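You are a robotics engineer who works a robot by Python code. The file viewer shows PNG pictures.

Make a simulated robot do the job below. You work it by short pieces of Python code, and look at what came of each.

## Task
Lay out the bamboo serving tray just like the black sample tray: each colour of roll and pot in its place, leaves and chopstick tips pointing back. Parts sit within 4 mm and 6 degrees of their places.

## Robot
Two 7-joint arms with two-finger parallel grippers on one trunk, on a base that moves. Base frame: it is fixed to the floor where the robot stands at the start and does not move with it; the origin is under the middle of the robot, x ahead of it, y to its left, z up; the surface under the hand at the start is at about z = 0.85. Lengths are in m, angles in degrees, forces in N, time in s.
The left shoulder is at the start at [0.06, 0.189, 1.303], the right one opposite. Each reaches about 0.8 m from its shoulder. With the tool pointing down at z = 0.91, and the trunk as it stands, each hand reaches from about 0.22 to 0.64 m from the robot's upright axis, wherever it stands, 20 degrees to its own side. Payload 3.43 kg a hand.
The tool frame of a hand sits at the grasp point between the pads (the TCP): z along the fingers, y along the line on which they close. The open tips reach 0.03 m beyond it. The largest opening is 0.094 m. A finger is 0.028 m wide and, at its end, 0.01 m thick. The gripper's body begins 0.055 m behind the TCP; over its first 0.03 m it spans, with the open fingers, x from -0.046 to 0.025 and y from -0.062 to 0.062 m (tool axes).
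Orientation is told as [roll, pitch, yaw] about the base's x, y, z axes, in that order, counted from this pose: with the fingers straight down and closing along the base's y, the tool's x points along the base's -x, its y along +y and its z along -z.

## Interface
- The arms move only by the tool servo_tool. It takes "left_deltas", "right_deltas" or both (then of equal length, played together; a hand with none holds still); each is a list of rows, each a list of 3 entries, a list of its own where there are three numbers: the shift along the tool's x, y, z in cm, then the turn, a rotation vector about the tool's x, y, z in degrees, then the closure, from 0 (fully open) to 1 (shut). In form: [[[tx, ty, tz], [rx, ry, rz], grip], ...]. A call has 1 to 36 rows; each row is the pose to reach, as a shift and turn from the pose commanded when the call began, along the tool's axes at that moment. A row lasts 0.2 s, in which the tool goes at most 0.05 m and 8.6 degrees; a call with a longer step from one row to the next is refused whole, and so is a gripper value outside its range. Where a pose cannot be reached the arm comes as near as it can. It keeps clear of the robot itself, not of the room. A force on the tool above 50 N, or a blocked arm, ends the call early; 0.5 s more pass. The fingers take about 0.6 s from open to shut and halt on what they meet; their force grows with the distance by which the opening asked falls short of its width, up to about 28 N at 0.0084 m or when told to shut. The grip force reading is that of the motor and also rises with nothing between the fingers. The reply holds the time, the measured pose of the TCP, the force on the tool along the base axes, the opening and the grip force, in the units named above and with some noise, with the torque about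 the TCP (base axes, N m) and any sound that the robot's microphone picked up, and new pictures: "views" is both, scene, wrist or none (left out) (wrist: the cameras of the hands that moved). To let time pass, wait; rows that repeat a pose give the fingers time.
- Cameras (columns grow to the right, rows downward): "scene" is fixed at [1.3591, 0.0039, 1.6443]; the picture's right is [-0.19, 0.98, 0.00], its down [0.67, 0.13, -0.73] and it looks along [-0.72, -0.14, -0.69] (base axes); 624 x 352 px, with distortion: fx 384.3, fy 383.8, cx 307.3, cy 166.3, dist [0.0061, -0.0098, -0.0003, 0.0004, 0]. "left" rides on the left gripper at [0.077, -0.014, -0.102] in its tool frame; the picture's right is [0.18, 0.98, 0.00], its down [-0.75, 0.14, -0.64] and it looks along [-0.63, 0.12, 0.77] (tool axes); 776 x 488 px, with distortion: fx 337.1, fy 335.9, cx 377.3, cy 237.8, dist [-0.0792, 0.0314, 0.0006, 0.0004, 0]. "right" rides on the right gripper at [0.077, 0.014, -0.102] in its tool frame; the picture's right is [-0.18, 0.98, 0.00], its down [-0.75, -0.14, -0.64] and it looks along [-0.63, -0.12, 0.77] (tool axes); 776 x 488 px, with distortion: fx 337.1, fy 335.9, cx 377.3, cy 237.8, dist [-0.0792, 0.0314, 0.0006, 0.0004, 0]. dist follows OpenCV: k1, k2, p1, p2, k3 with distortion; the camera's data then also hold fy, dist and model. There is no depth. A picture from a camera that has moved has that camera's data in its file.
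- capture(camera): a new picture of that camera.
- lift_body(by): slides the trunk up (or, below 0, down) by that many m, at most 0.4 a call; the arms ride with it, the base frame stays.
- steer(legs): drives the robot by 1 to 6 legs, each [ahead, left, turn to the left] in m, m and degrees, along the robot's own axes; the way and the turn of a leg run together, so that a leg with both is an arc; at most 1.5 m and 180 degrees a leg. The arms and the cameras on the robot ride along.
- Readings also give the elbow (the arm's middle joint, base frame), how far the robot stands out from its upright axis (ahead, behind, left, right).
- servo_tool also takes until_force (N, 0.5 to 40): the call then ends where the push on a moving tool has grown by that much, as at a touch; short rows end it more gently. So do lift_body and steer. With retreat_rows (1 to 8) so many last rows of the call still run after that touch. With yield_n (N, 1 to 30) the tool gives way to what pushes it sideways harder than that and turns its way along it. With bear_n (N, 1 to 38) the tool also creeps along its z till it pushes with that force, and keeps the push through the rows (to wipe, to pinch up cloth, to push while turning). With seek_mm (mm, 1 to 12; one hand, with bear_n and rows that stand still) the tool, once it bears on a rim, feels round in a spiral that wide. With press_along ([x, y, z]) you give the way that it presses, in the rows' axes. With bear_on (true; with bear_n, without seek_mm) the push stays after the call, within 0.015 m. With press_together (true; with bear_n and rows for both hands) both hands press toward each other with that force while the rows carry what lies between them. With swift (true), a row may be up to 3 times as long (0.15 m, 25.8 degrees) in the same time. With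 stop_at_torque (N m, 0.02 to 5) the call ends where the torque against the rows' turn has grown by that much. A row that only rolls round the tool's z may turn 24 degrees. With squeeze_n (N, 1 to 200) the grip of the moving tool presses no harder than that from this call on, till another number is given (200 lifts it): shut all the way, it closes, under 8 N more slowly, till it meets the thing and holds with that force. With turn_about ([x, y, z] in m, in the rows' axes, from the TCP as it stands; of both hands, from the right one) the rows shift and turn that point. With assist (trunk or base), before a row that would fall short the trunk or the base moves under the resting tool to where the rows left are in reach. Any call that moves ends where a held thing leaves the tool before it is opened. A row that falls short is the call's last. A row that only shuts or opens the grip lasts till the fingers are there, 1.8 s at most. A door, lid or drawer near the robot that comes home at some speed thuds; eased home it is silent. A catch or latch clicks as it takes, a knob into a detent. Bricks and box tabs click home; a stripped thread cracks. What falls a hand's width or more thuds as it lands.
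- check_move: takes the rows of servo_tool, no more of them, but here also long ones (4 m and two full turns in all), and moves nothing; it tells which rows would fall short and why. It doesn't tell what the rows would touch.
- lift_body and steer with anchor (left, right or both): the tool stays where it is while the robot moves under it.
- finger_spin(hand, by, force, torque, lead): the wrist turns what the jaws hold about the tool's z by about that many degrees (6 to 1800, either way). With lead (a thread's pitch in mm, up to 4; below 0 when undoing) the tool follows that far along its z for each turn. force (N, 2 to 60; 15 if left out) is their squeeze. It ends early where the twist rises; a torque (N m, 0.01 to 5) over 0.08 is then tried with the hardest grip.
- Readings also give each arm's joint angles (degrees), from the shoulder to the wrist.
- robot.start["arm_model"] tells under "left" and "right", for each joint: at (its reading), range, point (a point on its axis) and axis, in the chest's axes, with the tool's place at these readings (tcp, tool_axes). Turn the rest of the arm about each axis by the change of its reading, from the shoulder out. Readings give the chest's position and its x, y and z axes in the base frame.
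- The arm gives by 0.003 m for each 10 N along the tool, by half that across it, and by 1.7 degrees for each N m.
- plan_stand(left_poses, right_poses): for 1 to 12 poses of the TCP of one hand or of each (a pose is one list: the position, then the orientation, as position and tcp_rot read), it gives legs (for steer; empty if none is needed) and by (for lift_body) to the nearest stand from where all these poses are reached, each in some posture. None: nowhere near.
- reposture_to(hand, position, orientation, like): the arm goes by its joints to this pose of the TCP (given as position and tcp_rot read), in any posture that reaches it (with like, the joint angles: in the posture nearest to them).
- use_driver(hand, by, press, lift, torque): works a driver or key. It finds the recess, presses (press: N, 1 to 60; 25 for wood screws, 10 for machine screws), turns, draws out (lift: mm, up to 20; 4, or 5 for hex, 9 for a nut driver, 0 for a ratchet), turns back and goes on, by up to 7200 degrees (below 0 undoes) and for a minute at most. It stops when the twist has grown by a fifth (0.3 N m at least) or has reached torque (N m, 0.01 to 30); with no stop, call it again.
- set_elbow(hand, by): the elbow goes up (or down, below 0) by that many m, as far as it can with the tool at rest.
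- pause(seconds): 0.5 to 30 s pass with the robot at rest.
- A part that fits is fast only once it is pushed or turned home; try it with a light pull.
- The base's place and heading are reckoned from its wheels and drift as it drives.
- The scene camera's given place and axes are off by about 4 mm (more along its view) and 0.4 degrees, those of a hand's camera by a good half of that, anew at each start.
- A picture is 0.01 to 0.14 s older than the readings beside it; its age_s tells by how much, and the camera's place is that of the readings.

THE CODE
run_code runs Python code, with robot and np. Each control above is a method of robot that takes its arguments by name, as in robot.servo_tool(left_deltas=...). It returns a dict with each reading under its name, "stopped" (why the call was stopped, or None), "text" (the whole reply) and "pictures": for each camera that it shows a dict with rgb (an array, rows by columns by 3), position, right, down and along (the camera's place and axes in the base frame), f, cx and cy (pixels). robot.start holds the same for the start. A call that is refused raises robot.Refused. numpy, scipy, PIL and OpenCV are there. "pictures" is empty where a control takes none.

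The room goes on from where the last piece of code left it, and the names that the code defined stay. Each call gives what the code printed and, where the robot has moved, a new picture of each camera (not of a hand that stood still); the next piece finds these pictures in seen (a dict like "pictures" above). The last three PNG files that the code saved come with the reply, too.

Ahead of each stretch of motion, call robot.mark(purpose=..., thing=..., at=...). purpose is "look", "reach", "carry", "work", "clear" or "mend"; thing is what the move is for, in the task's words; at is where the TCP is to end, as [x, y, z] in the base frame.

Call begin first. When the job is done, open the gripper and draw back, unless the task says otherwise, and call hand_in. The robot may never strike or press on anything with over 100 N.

Request:
begin()

```text
The code runs in /workdir/runs/start0.
t: 0.0
left_position: [0.3506, -0.0139, 1.1473]
left_tcp_rot: [0.1, 0.0, 0.0]
left_ft_force: [-0.3, 0.7, 1.0]
left_wrist_torque: [-0.03, -0.03, 0.0]
left_gripper_width: 0.0939
left_finger_force: 0.1
left_joint angles: [-34.9, 18.4, 18.6, 109.3, 0.1, 33.5, 34.8]
left_elbow: [0.2007, 0.0921, 1.5614]
right_position: [0.3048, -0.3918, 1.165]
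right_tcp_rot: [0.1, 0.0, 0.1]
right_ft_force: [-0.1, 1.5, 1.0]
right_wrist_torque: [0.0, 0.01, -0.03]
right_gripper_width: 0.0938
right_finger_force: 0.0
right_joint angles: [39.6, 12.6, 16.1, 118.6, 0.0, 32.7, -39.6]
right_elbow: [0.1693, -0.2799, 1.5781]
trunk travel left (down, up): [-0.875, 0.115]
robot x, y, heading: [-0.0012, -0.0001, -0.1]
stands out: [0.405, 0.23, 0.279, 0.454]
chest position: [0.0007, -0.001, 1.3029]
chest axes: [[1.0, 0.0, -0.001], [0.0, 1.0, 0.0011], [0.001, -0.0011, 1.0]]
at 0 s; pictures: scene, right, left
```

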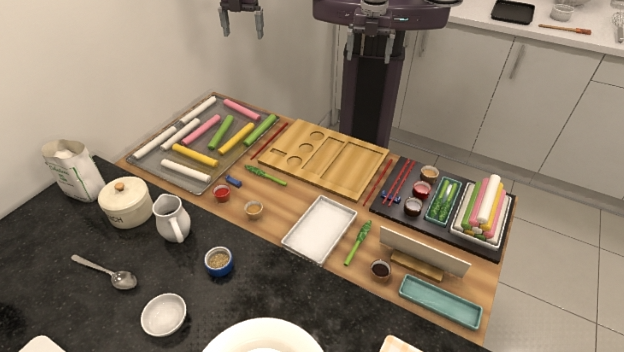

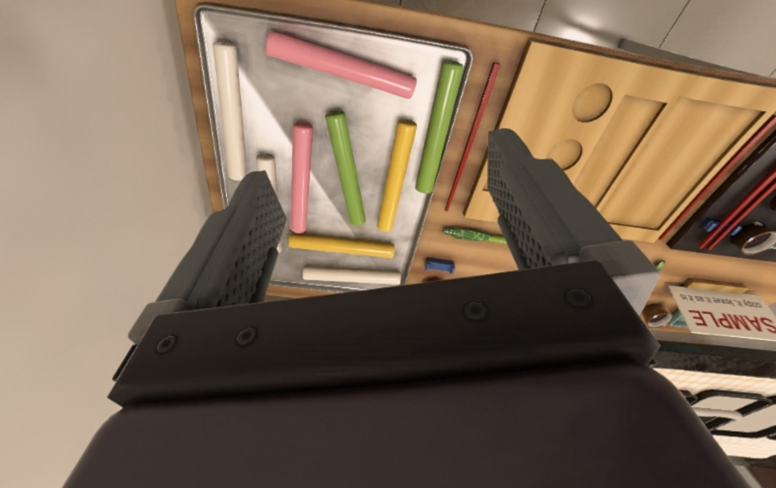

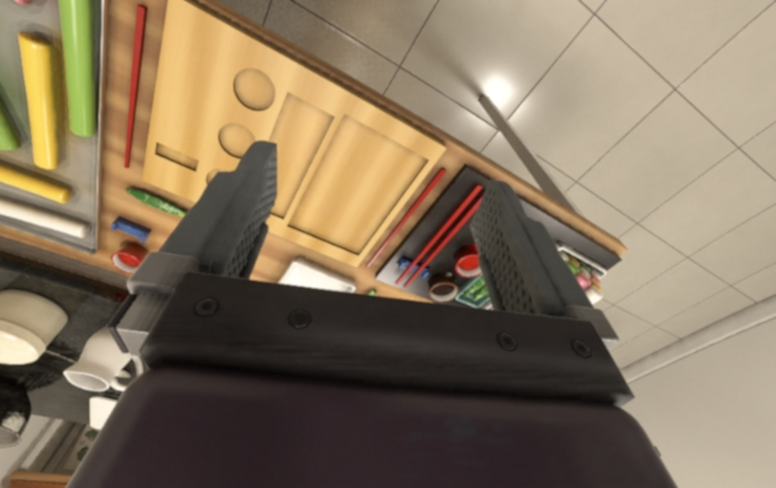

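```python
import cv2, numpy as np
from PIL import Image
print(robot.start.keys())
P=robot.start['pictures']
for k,v in P.items():
    print(k,{a:(b if a!='rgb' else b.shape) for a,b in v.items()})
def crop(img,x0,y0,x1,y1,s,name):
    im=cv2.resize(img[y0:y1,x0:x1],None,fx=s,fy=s,interpolation=cv2.INTER_CUBIC)
    Image.fromarray(im).save(name)
sc=P['scene']['rgb']
crop(sc,360,140,530,280,7,'a.png')
crop(sc,105,80,305,230,6,'b.png')
crop(sc,245,110,505,340,4,'c.png')
print(robot.start['arm_model'])
```

```text
dict_keys(['stopped', 'text', 't', 'left_position', 'left_tcp_rot', 'left_ft_force', 'left_wrist_torque', 'left_gripper_width', 'left_finger_force', 'left_joint angles', 'left_elbow', 'right_position', 'right_tcp_rot', 'right_ft_force', 'right_wrist_torque', 'right_gripper_width', 'right_finger_force', 'right_joint angles', 'right_elbow', 'trunk travel left (down, up)', 'robot x, y, heading', 'stands out', 'chest position', 'chest axes', 'pictures', 'arm_model'])
scene {'position': array([1.3591, 0.0039, 1.6443]), 'right': array([-0.1889,  0.982 ,  0.    ]), 'down': array([ 0.6729,  0.1294, -0.7283]), 'along': array([-0.7152, -0.1376, -0.6852]), 'f': 384.3, 'cx': 307.3, 'cy': 166.3, 'fy': 383.8, 'dist': array([ 0.0061, -0.0098, -0.0003,  0.0004,  0.    ]), 'model': 'radial', 'age_s': 0.018, 'rgb': (352, 624, 3)}
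right {'position': array([ 0.2284, -0.3771,  1.2674]), 'right': array([0.1833, 0.983 , 0.0019]), 'down': array([ 0.7544, -0.142 ,  0.6408]), 'along': array([ 0.6303, -0.116 , -0.7676]), 'f': 337.1, 'cx': 377.3, 'cy': 237.8, 'fy': 335.9, 'dist': array([-0.0792,  0.0314,  0.0006,  0.0004,  0.    ]), 'model': 'radial', 'age_s': 0.036, 'rgb': (488, 776, 3)}
left {'position': array([ 0.2737, -0.0282,  1.25  ]), 'right': array([-0.1836,  0.983 , -0.0013]), 'down': array([0.7539, 0.1417, 0.6414]), 'along': array([ 0.6308,  0.1168, -0.7672]), 'f': 337.1, 'cx': 377.3, 'cy': 237.8, 'fy': 335.9, 'dist': array([-0.0792,  0.0314,  0.0006,  0.0004,  0.    ]), 'model': 'radial', 'age_s': 0.025, 'rgb': (488, 776, 3)}
{'left': {'at': [-34.85, 18.42, 18.64, 109.32, 0.06, 33.51, 34.79], 'range': [[-129.0, 129.0], [-18.0, 155.0], [-26.0, 95.0], [2.0, 147.0], [-164.0, 164.0], [-115.0, 55.0], [-172.0, 172.0]], 'point': [[0.0588, 0.1902, -0.0998], [0.0587, 0.1903, 0.0002], [0.0997, 0.1618, 0.1509], [0.2008, 0.0915, 0.2569], [0.2639, 0.0475, 0.2042], [0.3476, -0.0109, 0.0512], [0.3478, -0.0111, -0.0188]], 'axis': [[-0.001, 0.0011, 1.0], [0.5714, 0.8206, -0.0004], [0.5714, 0.8206, -0.0004], [0.5714, 0.8206, -0.0004], [-0.4553, 0.3174, 0.8318], [0.5707, 0.8212, -0.001], [-0.0023, 0.0028, 1.0]], 'slides': [False, False, False, False, False, False, False], 'tcp': [0.3481, -0.0114, -0.1538], 'tool_axes': [[-1.0, 0.0002, -0.0023], [0.0002, 1.0, -0.0028], [0.0023, -0.0028, -1.0]]}, 'right': {'at': [39.59, 12.55, 16.14, 118.63, -0.01, 32.68, -39.59], 'range': [[-129.0, 129.0], [-18.0, 155.0], [-26.0, 95.0], [2.0, 147.0], [-164.0, 164.0], [-115.0, 55.0], [-172.0, 172.0]], 'point': [[0.0588, -0.1875, -0.0993], [0.0587, -0.1873, 0.0007], [0.0851, -0.2092, 0.1557], [0.1672, -0.277, 0.2785], [0.2257, -0.3254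, 0.2244], [0.3024, -0.3889, 0.0698], [0.3025, -0.389, -0.0002]], 'axis': [[0.001, -0.0011, -1.0], [0.6373, 0.7706, -0.0002], [0.6373, 0.7706, -0.0002], [0.6373, 0.7706, -0.0002], [0.4169, -0.345, -0.8409], [0.6372, 0.7707, -0.0003], [0.0009, -0.0012, -1.0]], 'slides': [False, False, False, False, False, False, False], 'tcp': [0.3026, -0.3891, -0.1352], 'tool_axes': [[-1.0, 0.0, -0.0009], [0.0, 1.0, -0.0012], [0.0009, -0.0012, -1.0]]}}
at 0 s; pictures: a.png, b.png, c.png
```

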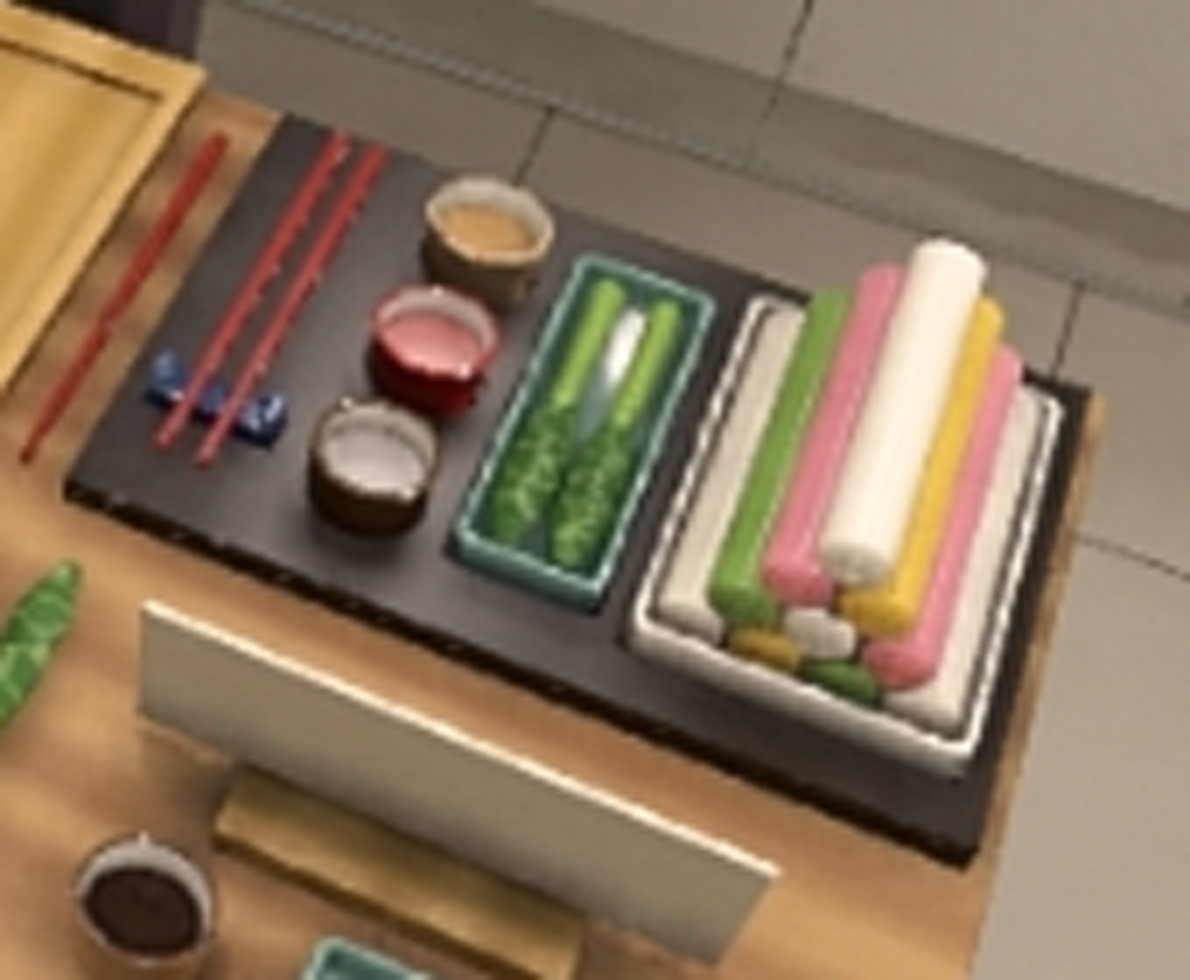

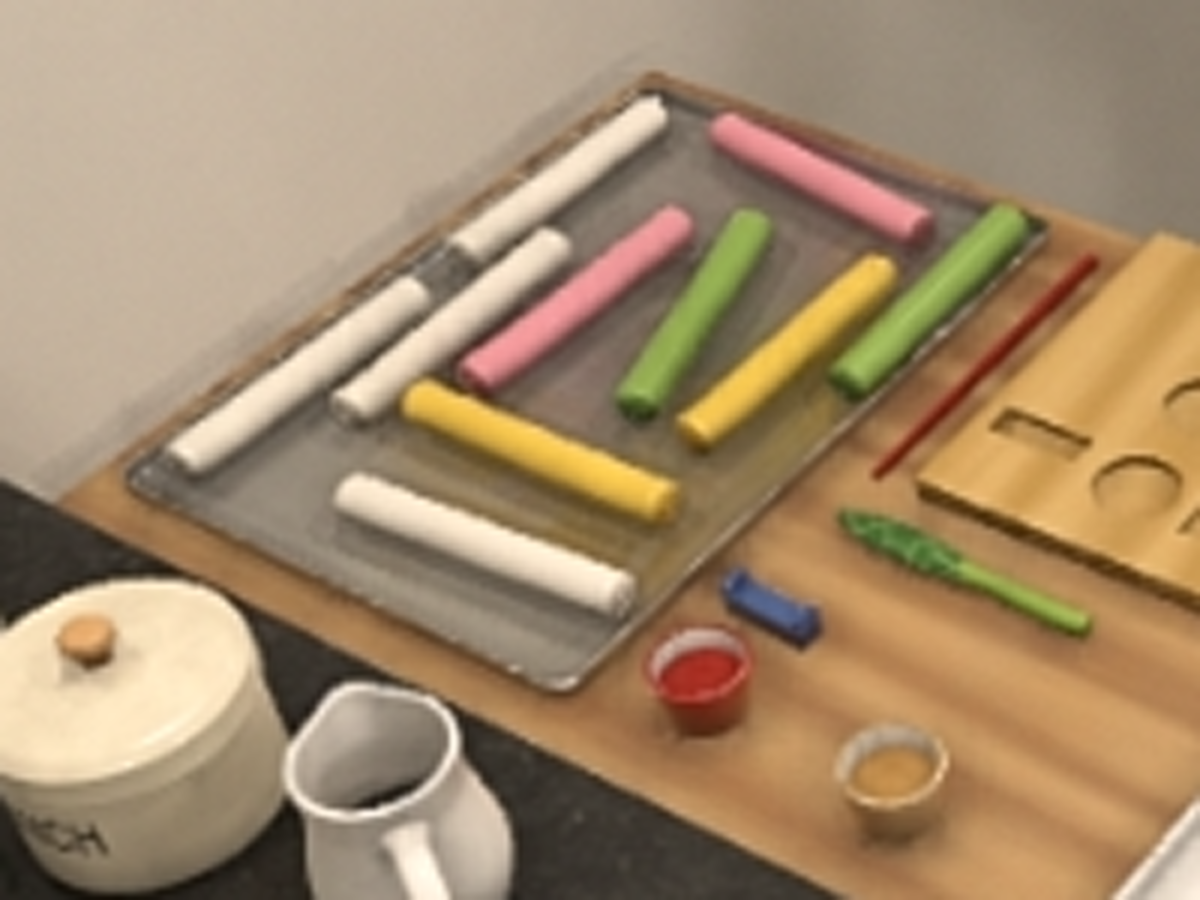

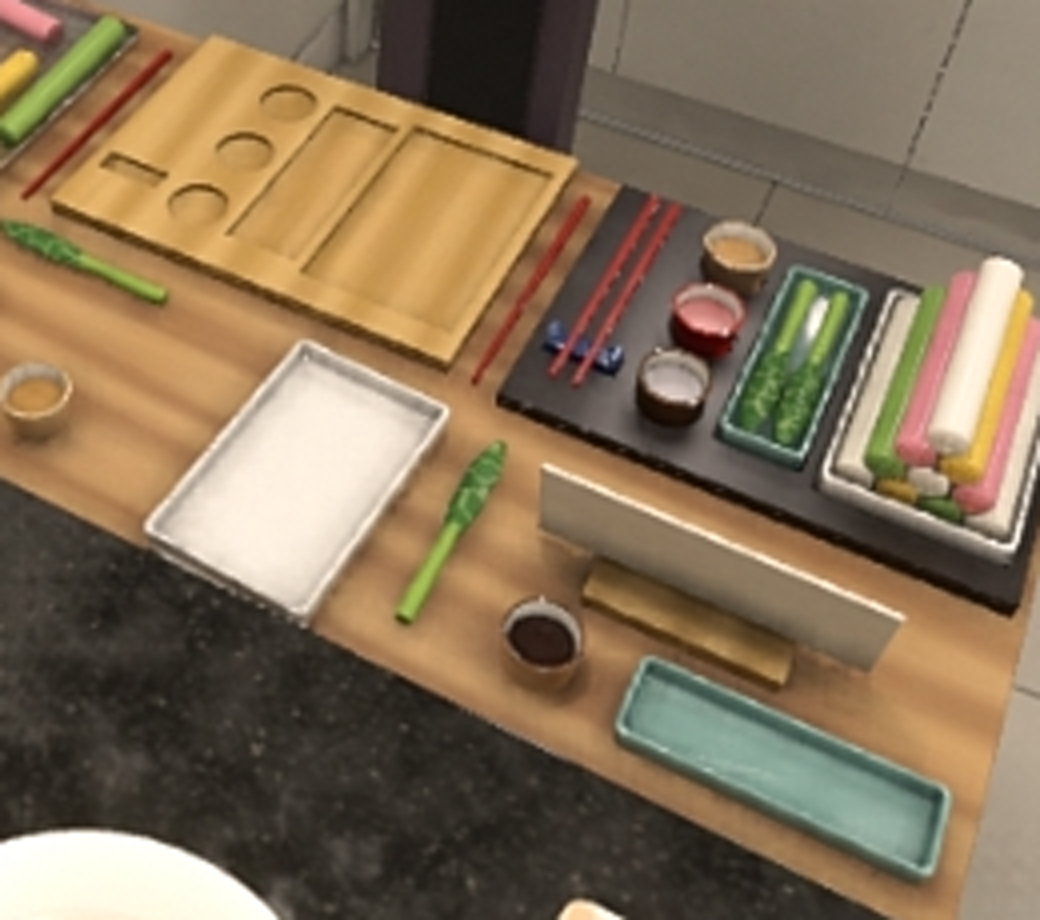

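```python
from scipy.spatial.transform import Rotation as Rot
def cap(cam,n=6):
    ims=[];p=None
    for i in range(n):
        r=robot.capture(camera=cam); p=r['pictures'][cam]; ims.append(p['rgb'].astype(np.float32))
    p=dict(p); p['rgb']=np.clip(np.mean(ims,0)+.5,0,255).astype(np.uint8); return p
def Kof(p): return np.array([[p['f'],0,p['cx']],[0,p['fy'],p['cy']],[0,0,1.]])
def Rof(p):
    R=np.array([p['right'],p['down'],p['along']],float)
    u,s,vt=np.linalg.svd(R); return u@vt
def proj(p,X):
    X=np.asarray(X,float); sh=X.shape[:-1]; X=X.reshape(-1,3)
    c=(X-p['position'])@Rof(p).T
    z=np.maximum(c[:,2],1e-6); x=c[:,0]/z; y=c[:,1]/z
    k1,k2,p1,p2,k3=p['dist']; r2=np.minimum(x*x+y*y,50); d=1+k1*r2+k2*r2*r2+k3*r2**3
    xd=x*d+2*p1*x*y+p2*(r2+2*x*x); yd=y*d+p1*(r2+2*y*y)+2*p2*x*y
    uv=np.stack([p['f']*xd+p['cx'],p['fy']*yd+p['cy']],1)
    return uv.reshape(*sh,2)
def ray(p,uv):
    uv=np.asarray(uv,float).reshape(-1,1,2)
    n=cv2.undistortPointsIter(uv,Kof(p),np.array(p['dist'],float),None,None,(3,100,1e-10)).reshape(-1,2)
    d=np.c_[n,np.ones(len(n))]@Rof(p); return d/np.linalg.norm(d,axis=1,keepdims=True)
def onz(p,uv,z):
    d=ray(p,uv); t=(z-p['position'][2])/d[:,2]; return p['position']+d*t[:,None]
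def tri(obs):
    A=np.zeros((3,3));b=np.zeros(3)
    for p,uv in obs:
        d=ray(p,uv)[0]; M=np.eye(3)-np.outer(d,d); A+=M; b+=M@p['position']
    X=np.linalg.solve(A,b); return X,[np.round(proj(p,X)-np.array(uv),1) for p,uv in obs]
def ortho(p,z,x0,x1,y0,y1,res=0.0005,name=None,grid=0.05):
    # picture: up=+x, left=+y
    xs=np.arange(x1,x0,-res); ys=np.arange(y1,y0,-res)
    X,Y=np.meshgrid(xs,ys,indexing='ij'); uv=proj(p,np.stack([X,Y,np.full_like(X,z)],-1)).astype(np.float32)
    im=cv2.remap(p['rgb'],uv[...,0],uv[...,1],cv2.INTER_CUBIC)
    if grid:
        im=im.copy()
        for x in np.arange(np.ceil(x0/grid)*grid,x1,grid):
            r=int(round((x1-x)/res)); cv2.putText(im,'%.2f'%x,(2,r+4),0,0.4,(0,255,255),1)
            for y in np.arange(np.ceil(y0/grid)*grid,y1,grid):
                c=int(round((y1-y)/res)); cv2.drawMarker(im,(c,r),(0,255,255),0,5,1)
        for y in np.arange(np.ceil(y0/grid)*grid,y1,grid):
            c=int(round((y1-y)/res)); cv2.putText(im,'%.2f'%y,(c-18,12),0,0.4,(0,255,255),1)
    if name: Image.fromarray(im).save(name)
    return im
S0=cap('scene',10);L0=cap('left');R0=cap('right')
ortho(S0,0.85,0.1,0.85,-0.65,0.6,0.0008,'a.png')
ortho(L0,0.85,0.1,0.85,-0.65,0.6,0.0008,'b.png')
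ortho(R0,0.85,0.1,0.85,-0.65,0.6,0.0008,'c.png')
```

```text
at 0 s; pictures: a.png, b.png, c.png
```

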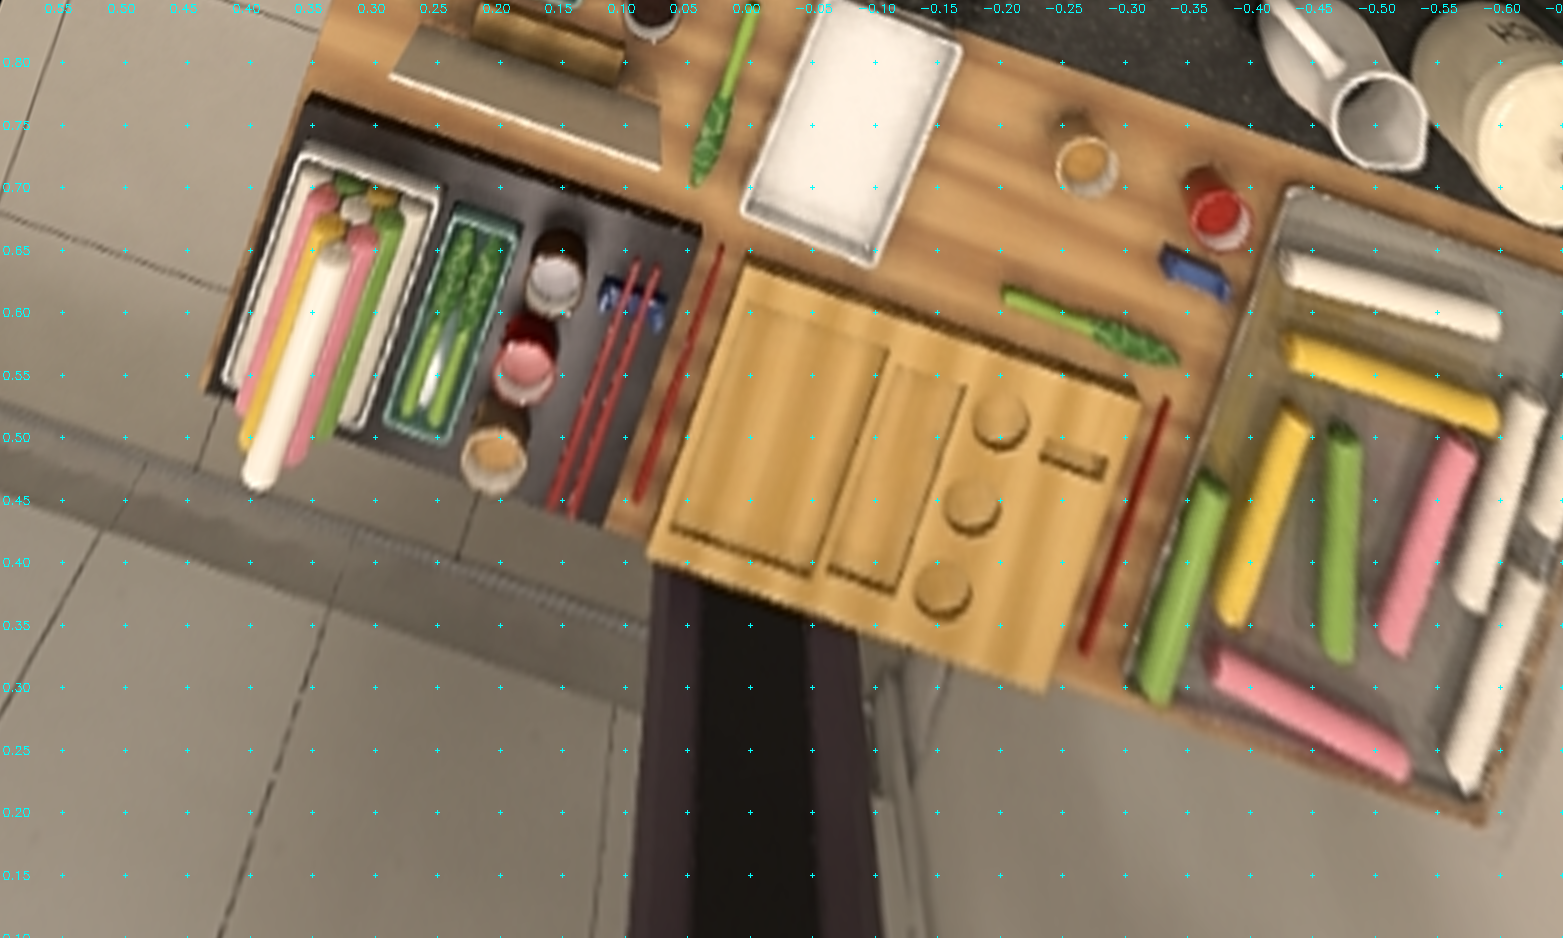

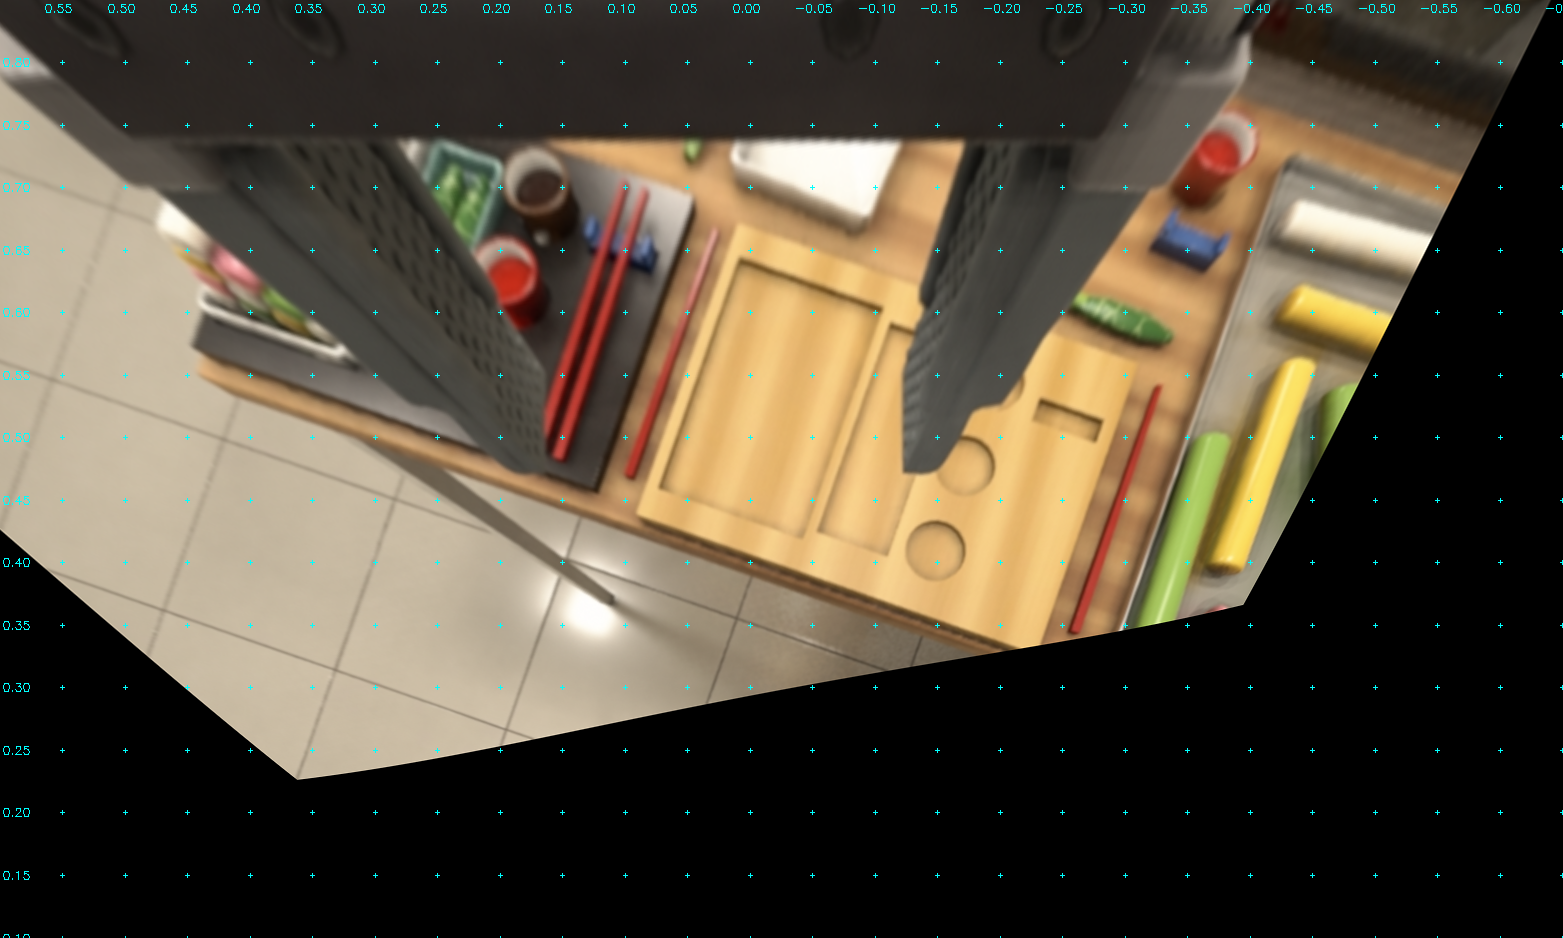

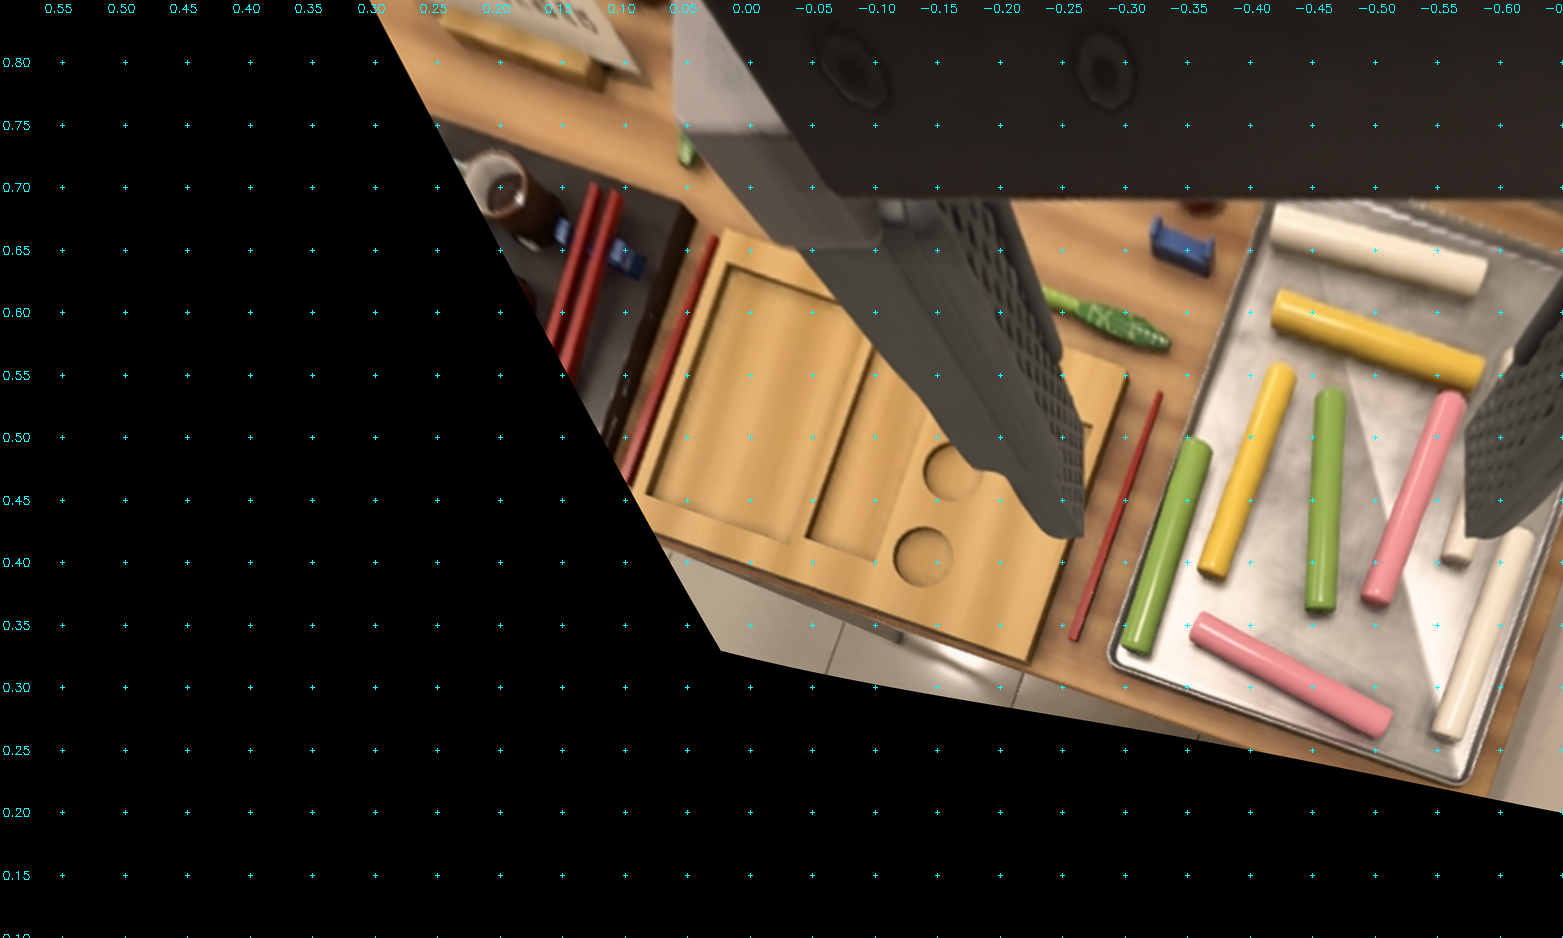

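```python
def zoom(p,x0,y0,x1,y1,s,name=None,step=10,pts=None,gam=1.0):
    img=p['rgb'] if isinstance(p,dict) else p
    im=cv2.resize(img[y0:y1,x0:x1],None,fx=s,fy=s,interpolation=cv2.INTER_CUBIC)
    if gam!=1: im=(255*(im/255.)**gam).astype(np.uint8)
    im=np.ascontiguousarray(im)
    f=lambda u,v:(int(round((u-x0+.5)*s-.5)),int(round((v-y0+.5)*s-.5)))
    if step:
        for u in range(-(-x0//step)*step,x1,step):
            c=f(u,0)[0]; cv2.line(im,(c,0),(c,6),(0,255,255),1); cv2.putText(im,str(u),(c-12,18),0,0.38,(0,255,255),1)
        for v in range(-(-y0//step)*step,y1,step):
            r=f(0,v)[1]; cv2.line(im,(0,r),(6,r),(0,255,255),1); cv2.putText(im,str(v),(8,r+4),0,0.38,(0,255,255),1)
    if pts is not None:
        for u,v in np.reshape(pts,(-1,2)): cv2.drawMarker(im,f(u,v),(0,0,255),0,7,1)
    if name: Image.fromarray(im).save(name)
    return im
zoom(S0,240,110,410,220,8,'a.png');zoom(L0,100,0,500,310,3,'b.png',20);zoom(R0,430,20,776,345,4,'c.png',20)
```

```text
at 0 s; pictures: a.png, b.png, c.png
```

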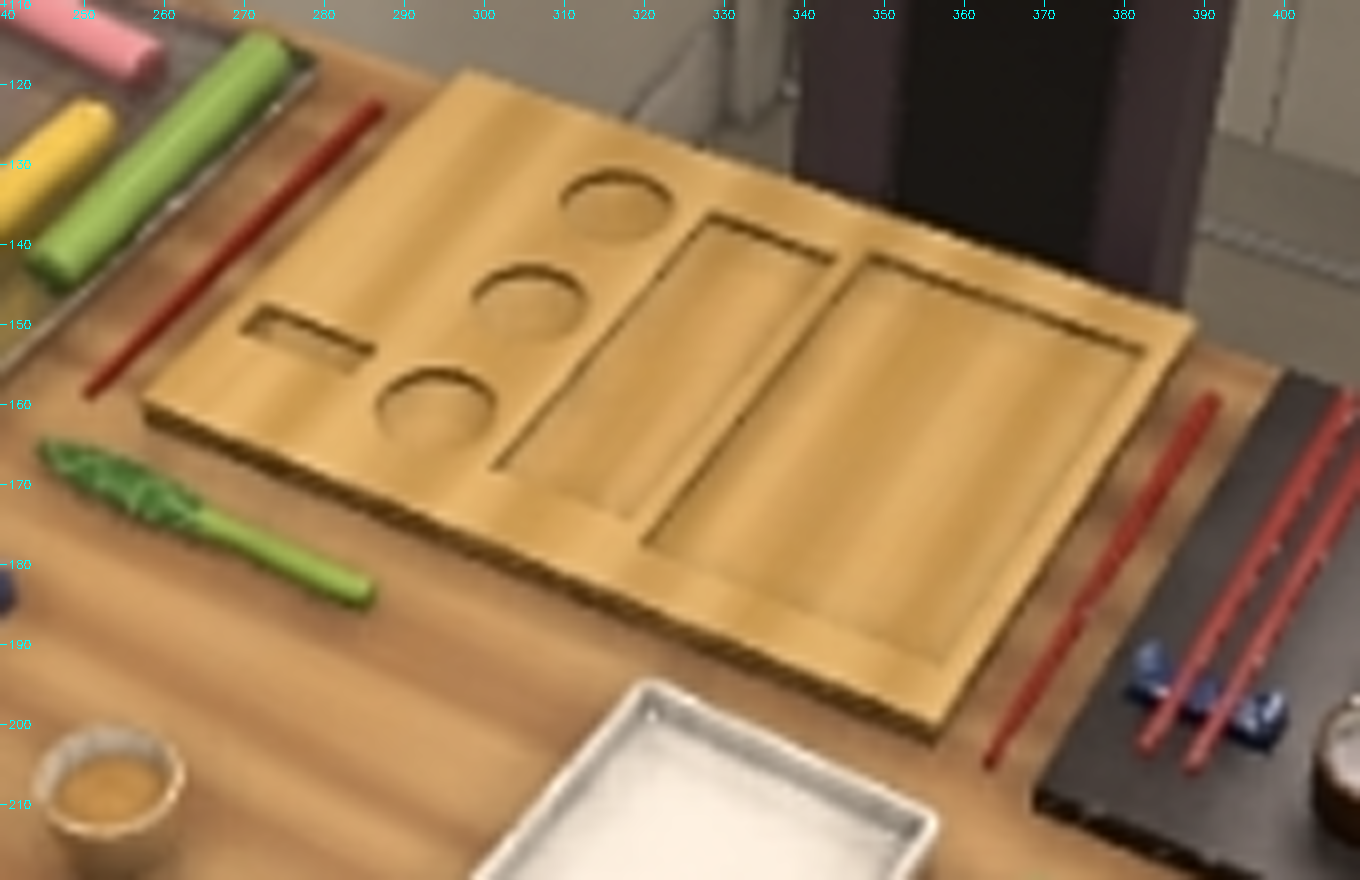

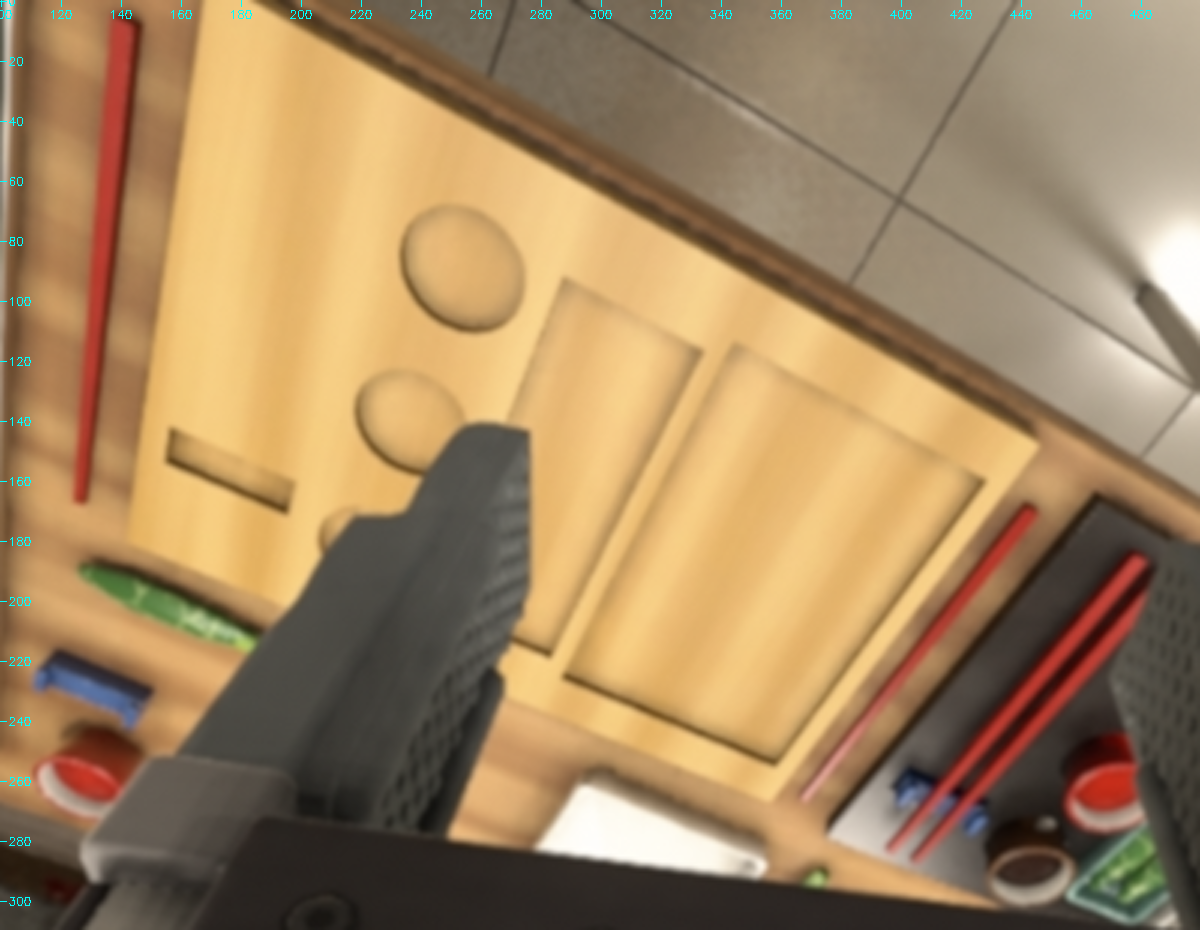

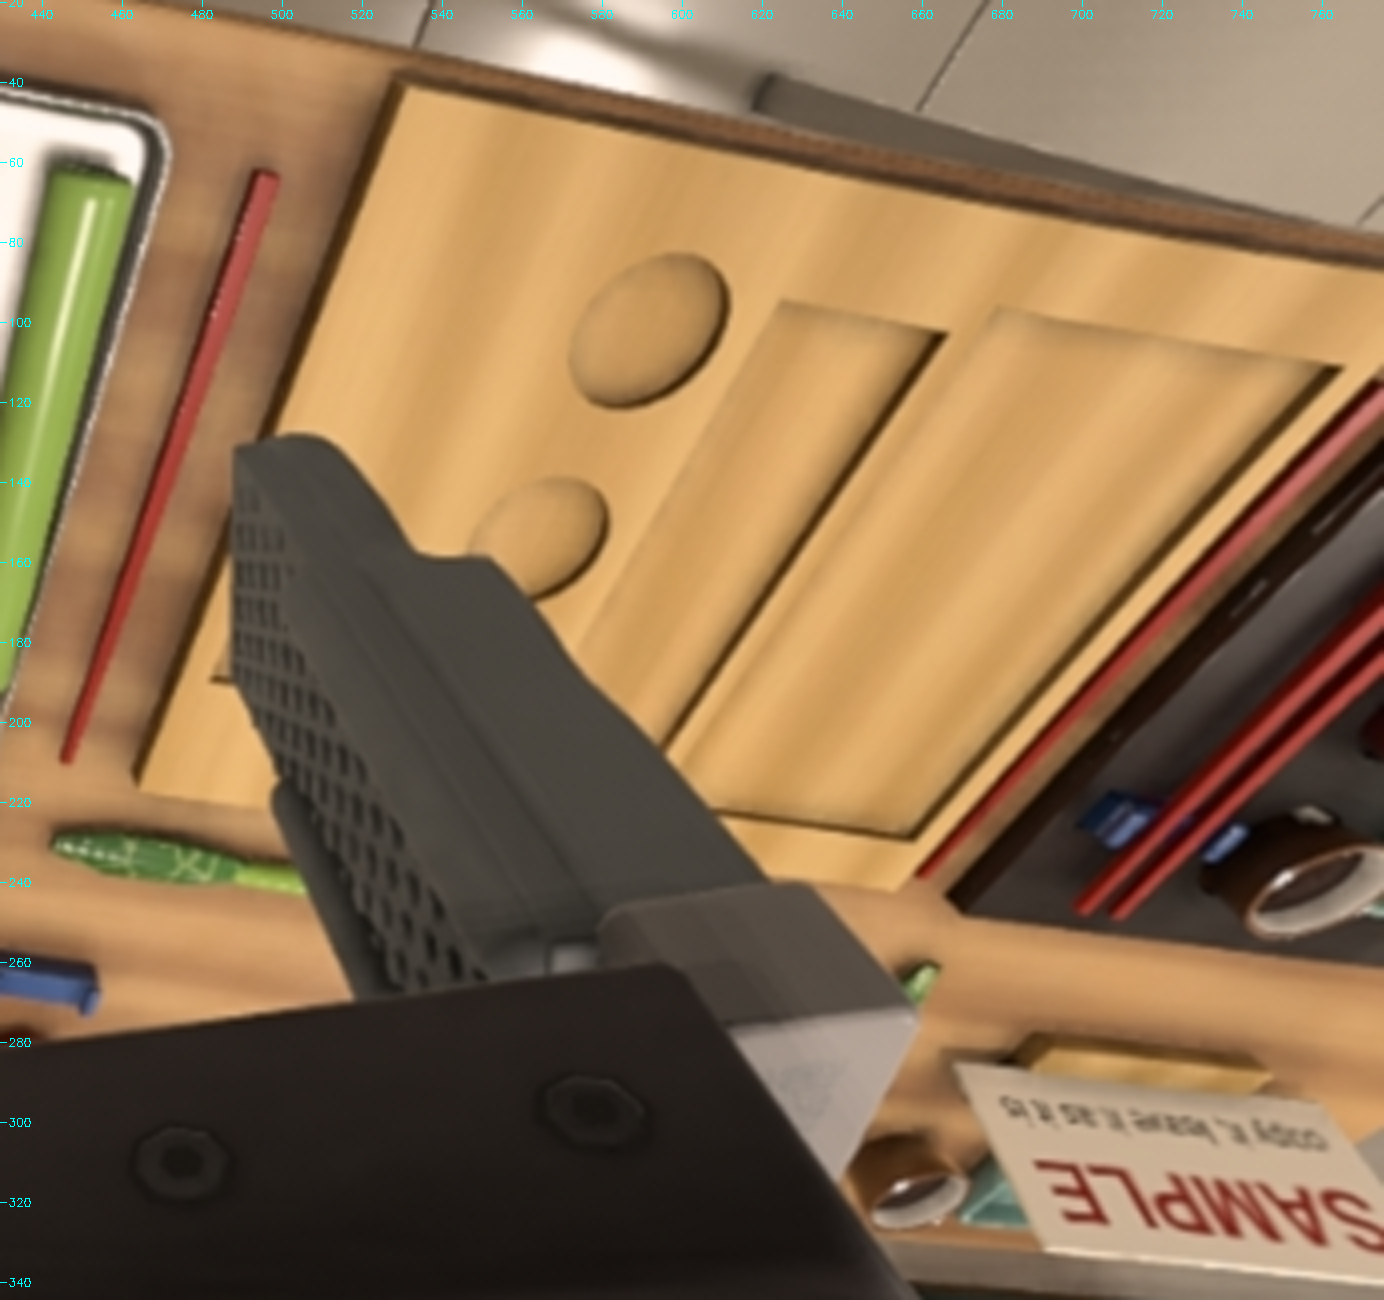

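```python
from scipy.optimize import least_squares
def unz(x0,y0,s,d): return {k:(x0+(c+.5)/s-.5,y0+(r+.5)/s-.5) for k,(c,r) in d.items()}
oS=unz(240,110,8,dict(FR=(467,69),FL=(1197,321),BL=(935,722),BR=(143,400),bFL=(1148,349),bFR=(869,252),bBR=(641,543),bBL=(943,664),sFL=(838,258),sFR=(708,210),sBR=(492,467),sBL=(629,518),rFR=(262,304),rFL=(377,348),rBR=(238,330),rBL=(355,374),c1=(616,204),c2=(529,303),c3=(436,409),xRa=(377,103),xRt=(88,395),xLa=(1213,398),xLt=(989,766)))
oL=unz(100,0,3,dict(FL=(1038,443),BL=(770,802),BR=(130,542),bFL=(986,480),bFR=(735,343),bBR=(563,677),bBL=(777,765),sFL=(703,351),sFR=(565,277),sBL=(551,657),rFR=(171,427),rFL=(295,482),rBR=(165,461),rBL=(288,514),c1=(463,268),c2=(411,421),xRa=(124,20),xRt=(81,500),xLa=(1028,509),xLt=(804,799)))
oR=unz(430,20,4,dict(FR=(406,86),BR=(139,785),BL=(893,890),bFL=(1345,367),bFR=(998,307),bBL=(914,840),sFL=(949,333),sFR=(781,298),rBR=(210,682),c1=(649,331),c2=(539,539),xRa=(265,175),xRt=(67,762),xLt=(921,877)))
def corr(p,c):
    q=dict(p); R=Rof(p); R2=Rot.from_rotvec(np.radians(c[3:6])).as_matrix()@R
    q['position']=np.array(p['position'])+(np.array(c[:3])*1e-3)@R
    q['right'],q['down'],q['along']=R2; return q
for k in oS:
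    obs=[(p,o[k]) for p,o in((S0,oS),(L0,oL),(R0,oR)) if k in o]
    if len(obs)>1:
        X,e=tri(obs); print(k,X.round(4),e)
keys=list(oS)
def res(x):
    cs=x[:18].reshape(3,6); zt=x[18]; pts=x[19:].reshape(-1,3); r=[]
    for (p,o),c,sg in zip(((S0,oS),(L0,oL),(R0,oR)),cs,(1,.6,.6)):
        q=corr(p,c); idx=[i for i,k in enumerate(keys) if k in o]
        r+=list(((proj(q,pts[idx])-np.array([o[keys[i]] for i in idx]))/(0.3 if p is S0 else 0.5)).ravel())
        r+=list(c/(np.array([2.5,2.5,4,.25,.25,.25])*sg))
    r+=[(pts[i,2]-zt)/0.0002 for i,k in enumerate(keys) if k[0]!='x']
    return np.array(r)
x0=np.r_[np.zeros(18),0.865,np.array([onz(S0,oS[k],0.865)[0] for k in keys]).ravel()]
s=least_squares(res,x0,x_scale=np.r_[np.ones(18),np.full(len(x0)-18,1e-3)])
print(s.x[:18].reshape(3,6).round(2),s.x[18],np.sqrt(np.mean(s.fun**2)))
PT=dict(zip(keys,s.x[19:].reshape(-1,3)))
CC=dict(zip(('scene','left','right'),s.x[:18].reshape(3,6)))
d=(PT['FL']-PT['FR'])+(PT['BL']-PT['BR']); e=(PT['BL']-PT['FL'])+(PT['BR']-PT['FR'])
print(np.degrees(np.arctan2(-d[0],d[1])),np.degrees(np.arctan2(e[1],e[0])))
TH=np.arctan2(-d[0],d[1]); U=np.array([np.cos(TH),np.sin(TH),0]);V=np.array([-np.sin(TH),np.cos(TH),0])
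C=(PT['FL']+PT['FR']+PT['BL']+PT['BR'])/4;print(C)
for k in keys: print(k,PT[k].round(4),round((PT[k]-C)@U*1000,1),round((PT[k]-C)@V*1000,1))
```

```text
FR [ 0.3182 -0.2276  0.8673] [array([ 0.3, -0.1]), array([-1.2,  0.6])]
FL [0.4301 0.0831 0.8706] [array([ 0.4, -0.1]), array([-1. , -0.2])]
BL [0.6525 0.0054 0.8666] [array([0.9, 0.2]), array([-1.6, -1.5]), array([0.7, 1.1])]
BR [ 0.5464 -0.3023  0.8635] [array([1. , 0.8]), array([-3.2, -2.6]), array([0.5, 2.3])]
bFL [0.4481 0.0662 0.8684] [array([0.6, 0.1]), array([-1.4, -2.5]), array([0.5, 2.1])]
bFR [ 0.41   -0.0438  0.8677] [array([0.9, 0.3]), array([-2.5, -3.3]), array([0.2, 2.6])]
bBR [ 0.5887 -0.1051  0.8683] [array([1.1, 0.3]), array([-2.3, -0.1])]
bBL [0.6255 0.0052 0.8665] [array([0.7, 0.2]), array([-1.6, -1.4]), array([1., 1.])]
sFL [ 0.4157 -0.0554  0.8673] [array([0.9, 0.3]), array([-2.5, -3.1]), array([0.2, 2.4])]
sFR [ 0.3965 -0.1094  0.8674] [array([1.2, 0.5]), array([-3.7, -3.7]), array([0.3, 2.7])]
sBL [ 0.5774 -0.1111  0.8686] [array([1.2, 0.3]), array([-2.5, -0.1])]
rFR [ 0.4875 -0.2706  0.8669] [array([1.2, 0.8]), array([-4.2, -0.2])]
rFL [ 0.5043 -0.2212  0.8676] [array([1.1, 0.6]), array([-3.4, -0.2])]
rBR [ 0.5025 -0.2769  0.8651] [array([1.1, 0.8]), array([-3.8, -1.9]), array([0.4, 1.5])]
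rBL [ 0.5205 -0.2261  0.8678] [array([1.1, 0.6]), array([-3.1, -0.1])]
c1 [ 0.3998 -0.1467  0.8671] [array([1.1, 0.6]), array([-3.8, -3.4]), array([0.4, 2.4])]
c2 [ 0.4653 -0.1695  0.8663] [array([1.1, 0.5]), array([-3.1, -2.5]), array([0. , 2.1])]
xRa [ 0.3401 -0.26    0.8569] [array([1. , 0.8]), array([-5.8, -5.1]), array([0.3, 2.8])]
xRt [ 0.5367 -0.3276  0.8531] [array([1.1, 0.8]), array([-3.6, -1.5]), array([0.1, 1.3])]
xLa [0.4638 0.0912 0.8619] [array([ 0.3, -0. ]), array([-0.6, -0.1])]
xLt [0.6583 0.025  0.8553] [array([0.8, 0.1]), array([-1.2, -1.2]), array([0.4, 1. ])]
[[ 1.24  1.46 -0.08  0.17 -0.08 -0.27]
 [-0.54 -1.02 -3.79 -0.11  0.08 -0.02]
 [ 0.58  0.88  2.26  0.14  0.   -0.01]] 0.8633360180980957 0.44577825488877054
-19.375684202922788 -19.162370649554887
[ 0.48873958 -0.10888906  0.86331014]
FR [ 0.3217 -0.225   0.8633] -119.1 -165.0
FL [0.4304 0.0856 0.8633] -119.6 164.1
BL [0.656  0.0063 0.8633] 119.6 164.2
BR [ 0.5469 -0.3024  0.8632] 119.1 -163.3
bFL [0.4506 0.0687 0.8634] -94.9 154.9
bFR [ 0.4117 -0.0424  0.8633] -94.7 37.1
bBR [ 0.5899 -0.1051  0.8634] 94.2 37.1
bBL [0.6289 0.0061 0.8633] 94.1 154.9
sFL [ 0.4172 -0.0543  0.8633] -85.6 27.8
sFR [ 0.3978 -0.1085  0.8633] -85.9 -29.8
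sBR [ 0.5604 -0.1655  0.8633] 86.4 -29.6
sBL [ 0.5784 -0.1112  0.8634] 85.4 27.6
rFR [ 0.4864 -0.2711  0.8633] 51.6 -153.8
rFL [ 0.5036 -0.2219  0.8633] 51.5 -101.6
rBR [ 0.5033 -0.2771  0.8633] 69.5 -153.9
rBL [ 0.52   -0.227   0.8634] 68.7 -101.1
c1 [ 0.4011 -0.1462  0.8634] -70.3 -64.3
c2 [ 0.4666 -0.1693  0.8634] -0.8 -64.4
c3 [ 0.5333 -0.1924  0.8633] 69.8 -64.0
xRa [ 0.3404 -0.2599  0.8544] -89.8 -191.7
xRt [ 0.5372 -0.3279  0.8518] 118.4 -190.5
xLa [0.4647 0.0936 0.8546] -89.8 183.0
xLt [0.6619 0.0261 0.8521] 118.6 184.7
at 0 s; pictures: none, as the robot has not moved
```

```python
TH=np.radians(-19.3); U=np.array([np.cos(TH),np.sin(TH),0]);V=np.array([-np.sin(TH),np.cos(TH),0]); Z=np.array([0,0,1.])
C0=np.array([C[0],C[1],0.])
def W(u,v,z): return C0+np.multiply.outer(np.asarray(u,float)*1e-3,U)+np.multiply.outer(np.asarray(v,float)*1e-3,V)+np.multiply.outer(np.asarray(z,float)*1e-3,Z)
def T(X):
    X=np.asarray(X,float)-C0; return np.stack([X@U,X@V,X@Z],-1)*1e3
def orth(p,z,u0,u1,v0,v1,res=0.5,name=None,grid=50,gam=1.0):
    us=np.arange(u1,u0,-res); vs=np.arange(v1,v0,-res)
    A,B=np.meshgrid(us,vs,indexing='ij'); uv=proj(p,W(A,B,np.full_like(A,z))).astype(np.float32)
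    im=cv2.remap(p['rgb'],uv[...,0],uv[...,1],cv2.INTER_CUBIC)
    if gam!=1: im=(255*(im/255.)**gam).astype(np.uint8)
    if grid:
        for x in np.arange(np.ceil(u0/grid)*grid,u1,grid):
            r=int(round((u1-x)/res)); cv2.putText(im,'%d'%x,(2,r+4),0,0.4,(0,255,255),1)
            for y in np.arange(np.ceil(v0/grid)*grid,v1,grid):
                c=int(round((v1-y)/res)); cv2.drawMarker(im,(c,r),(0,255,255),0,5,1)
        for y in np.arange(np.ceil(v0/grid)*grid,v1,grid):
            c=int(round((v1-y)/res)); cv2.putText(im,'%d'%y,(c-14,12),0,0.4,(0,255,255),1)
    if name: Image.fromarray(im).save(name)
    return im
S=corr(S0,CC['scene']);L=corr(L0,CC['left']);R=corr(R0,CC['right'])
orth(S,863,-170,420,-600,600,0.8,'a.png')
zoom(S0,360,140,530,280,8,'b.png',gam=0.8)
zoom(L0,360,150,640,320,5,'c.png',gam=0.8)
print(T(np.array([0,0,0.])))
```

```text
[-497.26227649  -58.765869      0.        ]
at 0 s; pictures: a.png, b.png, c.png
```

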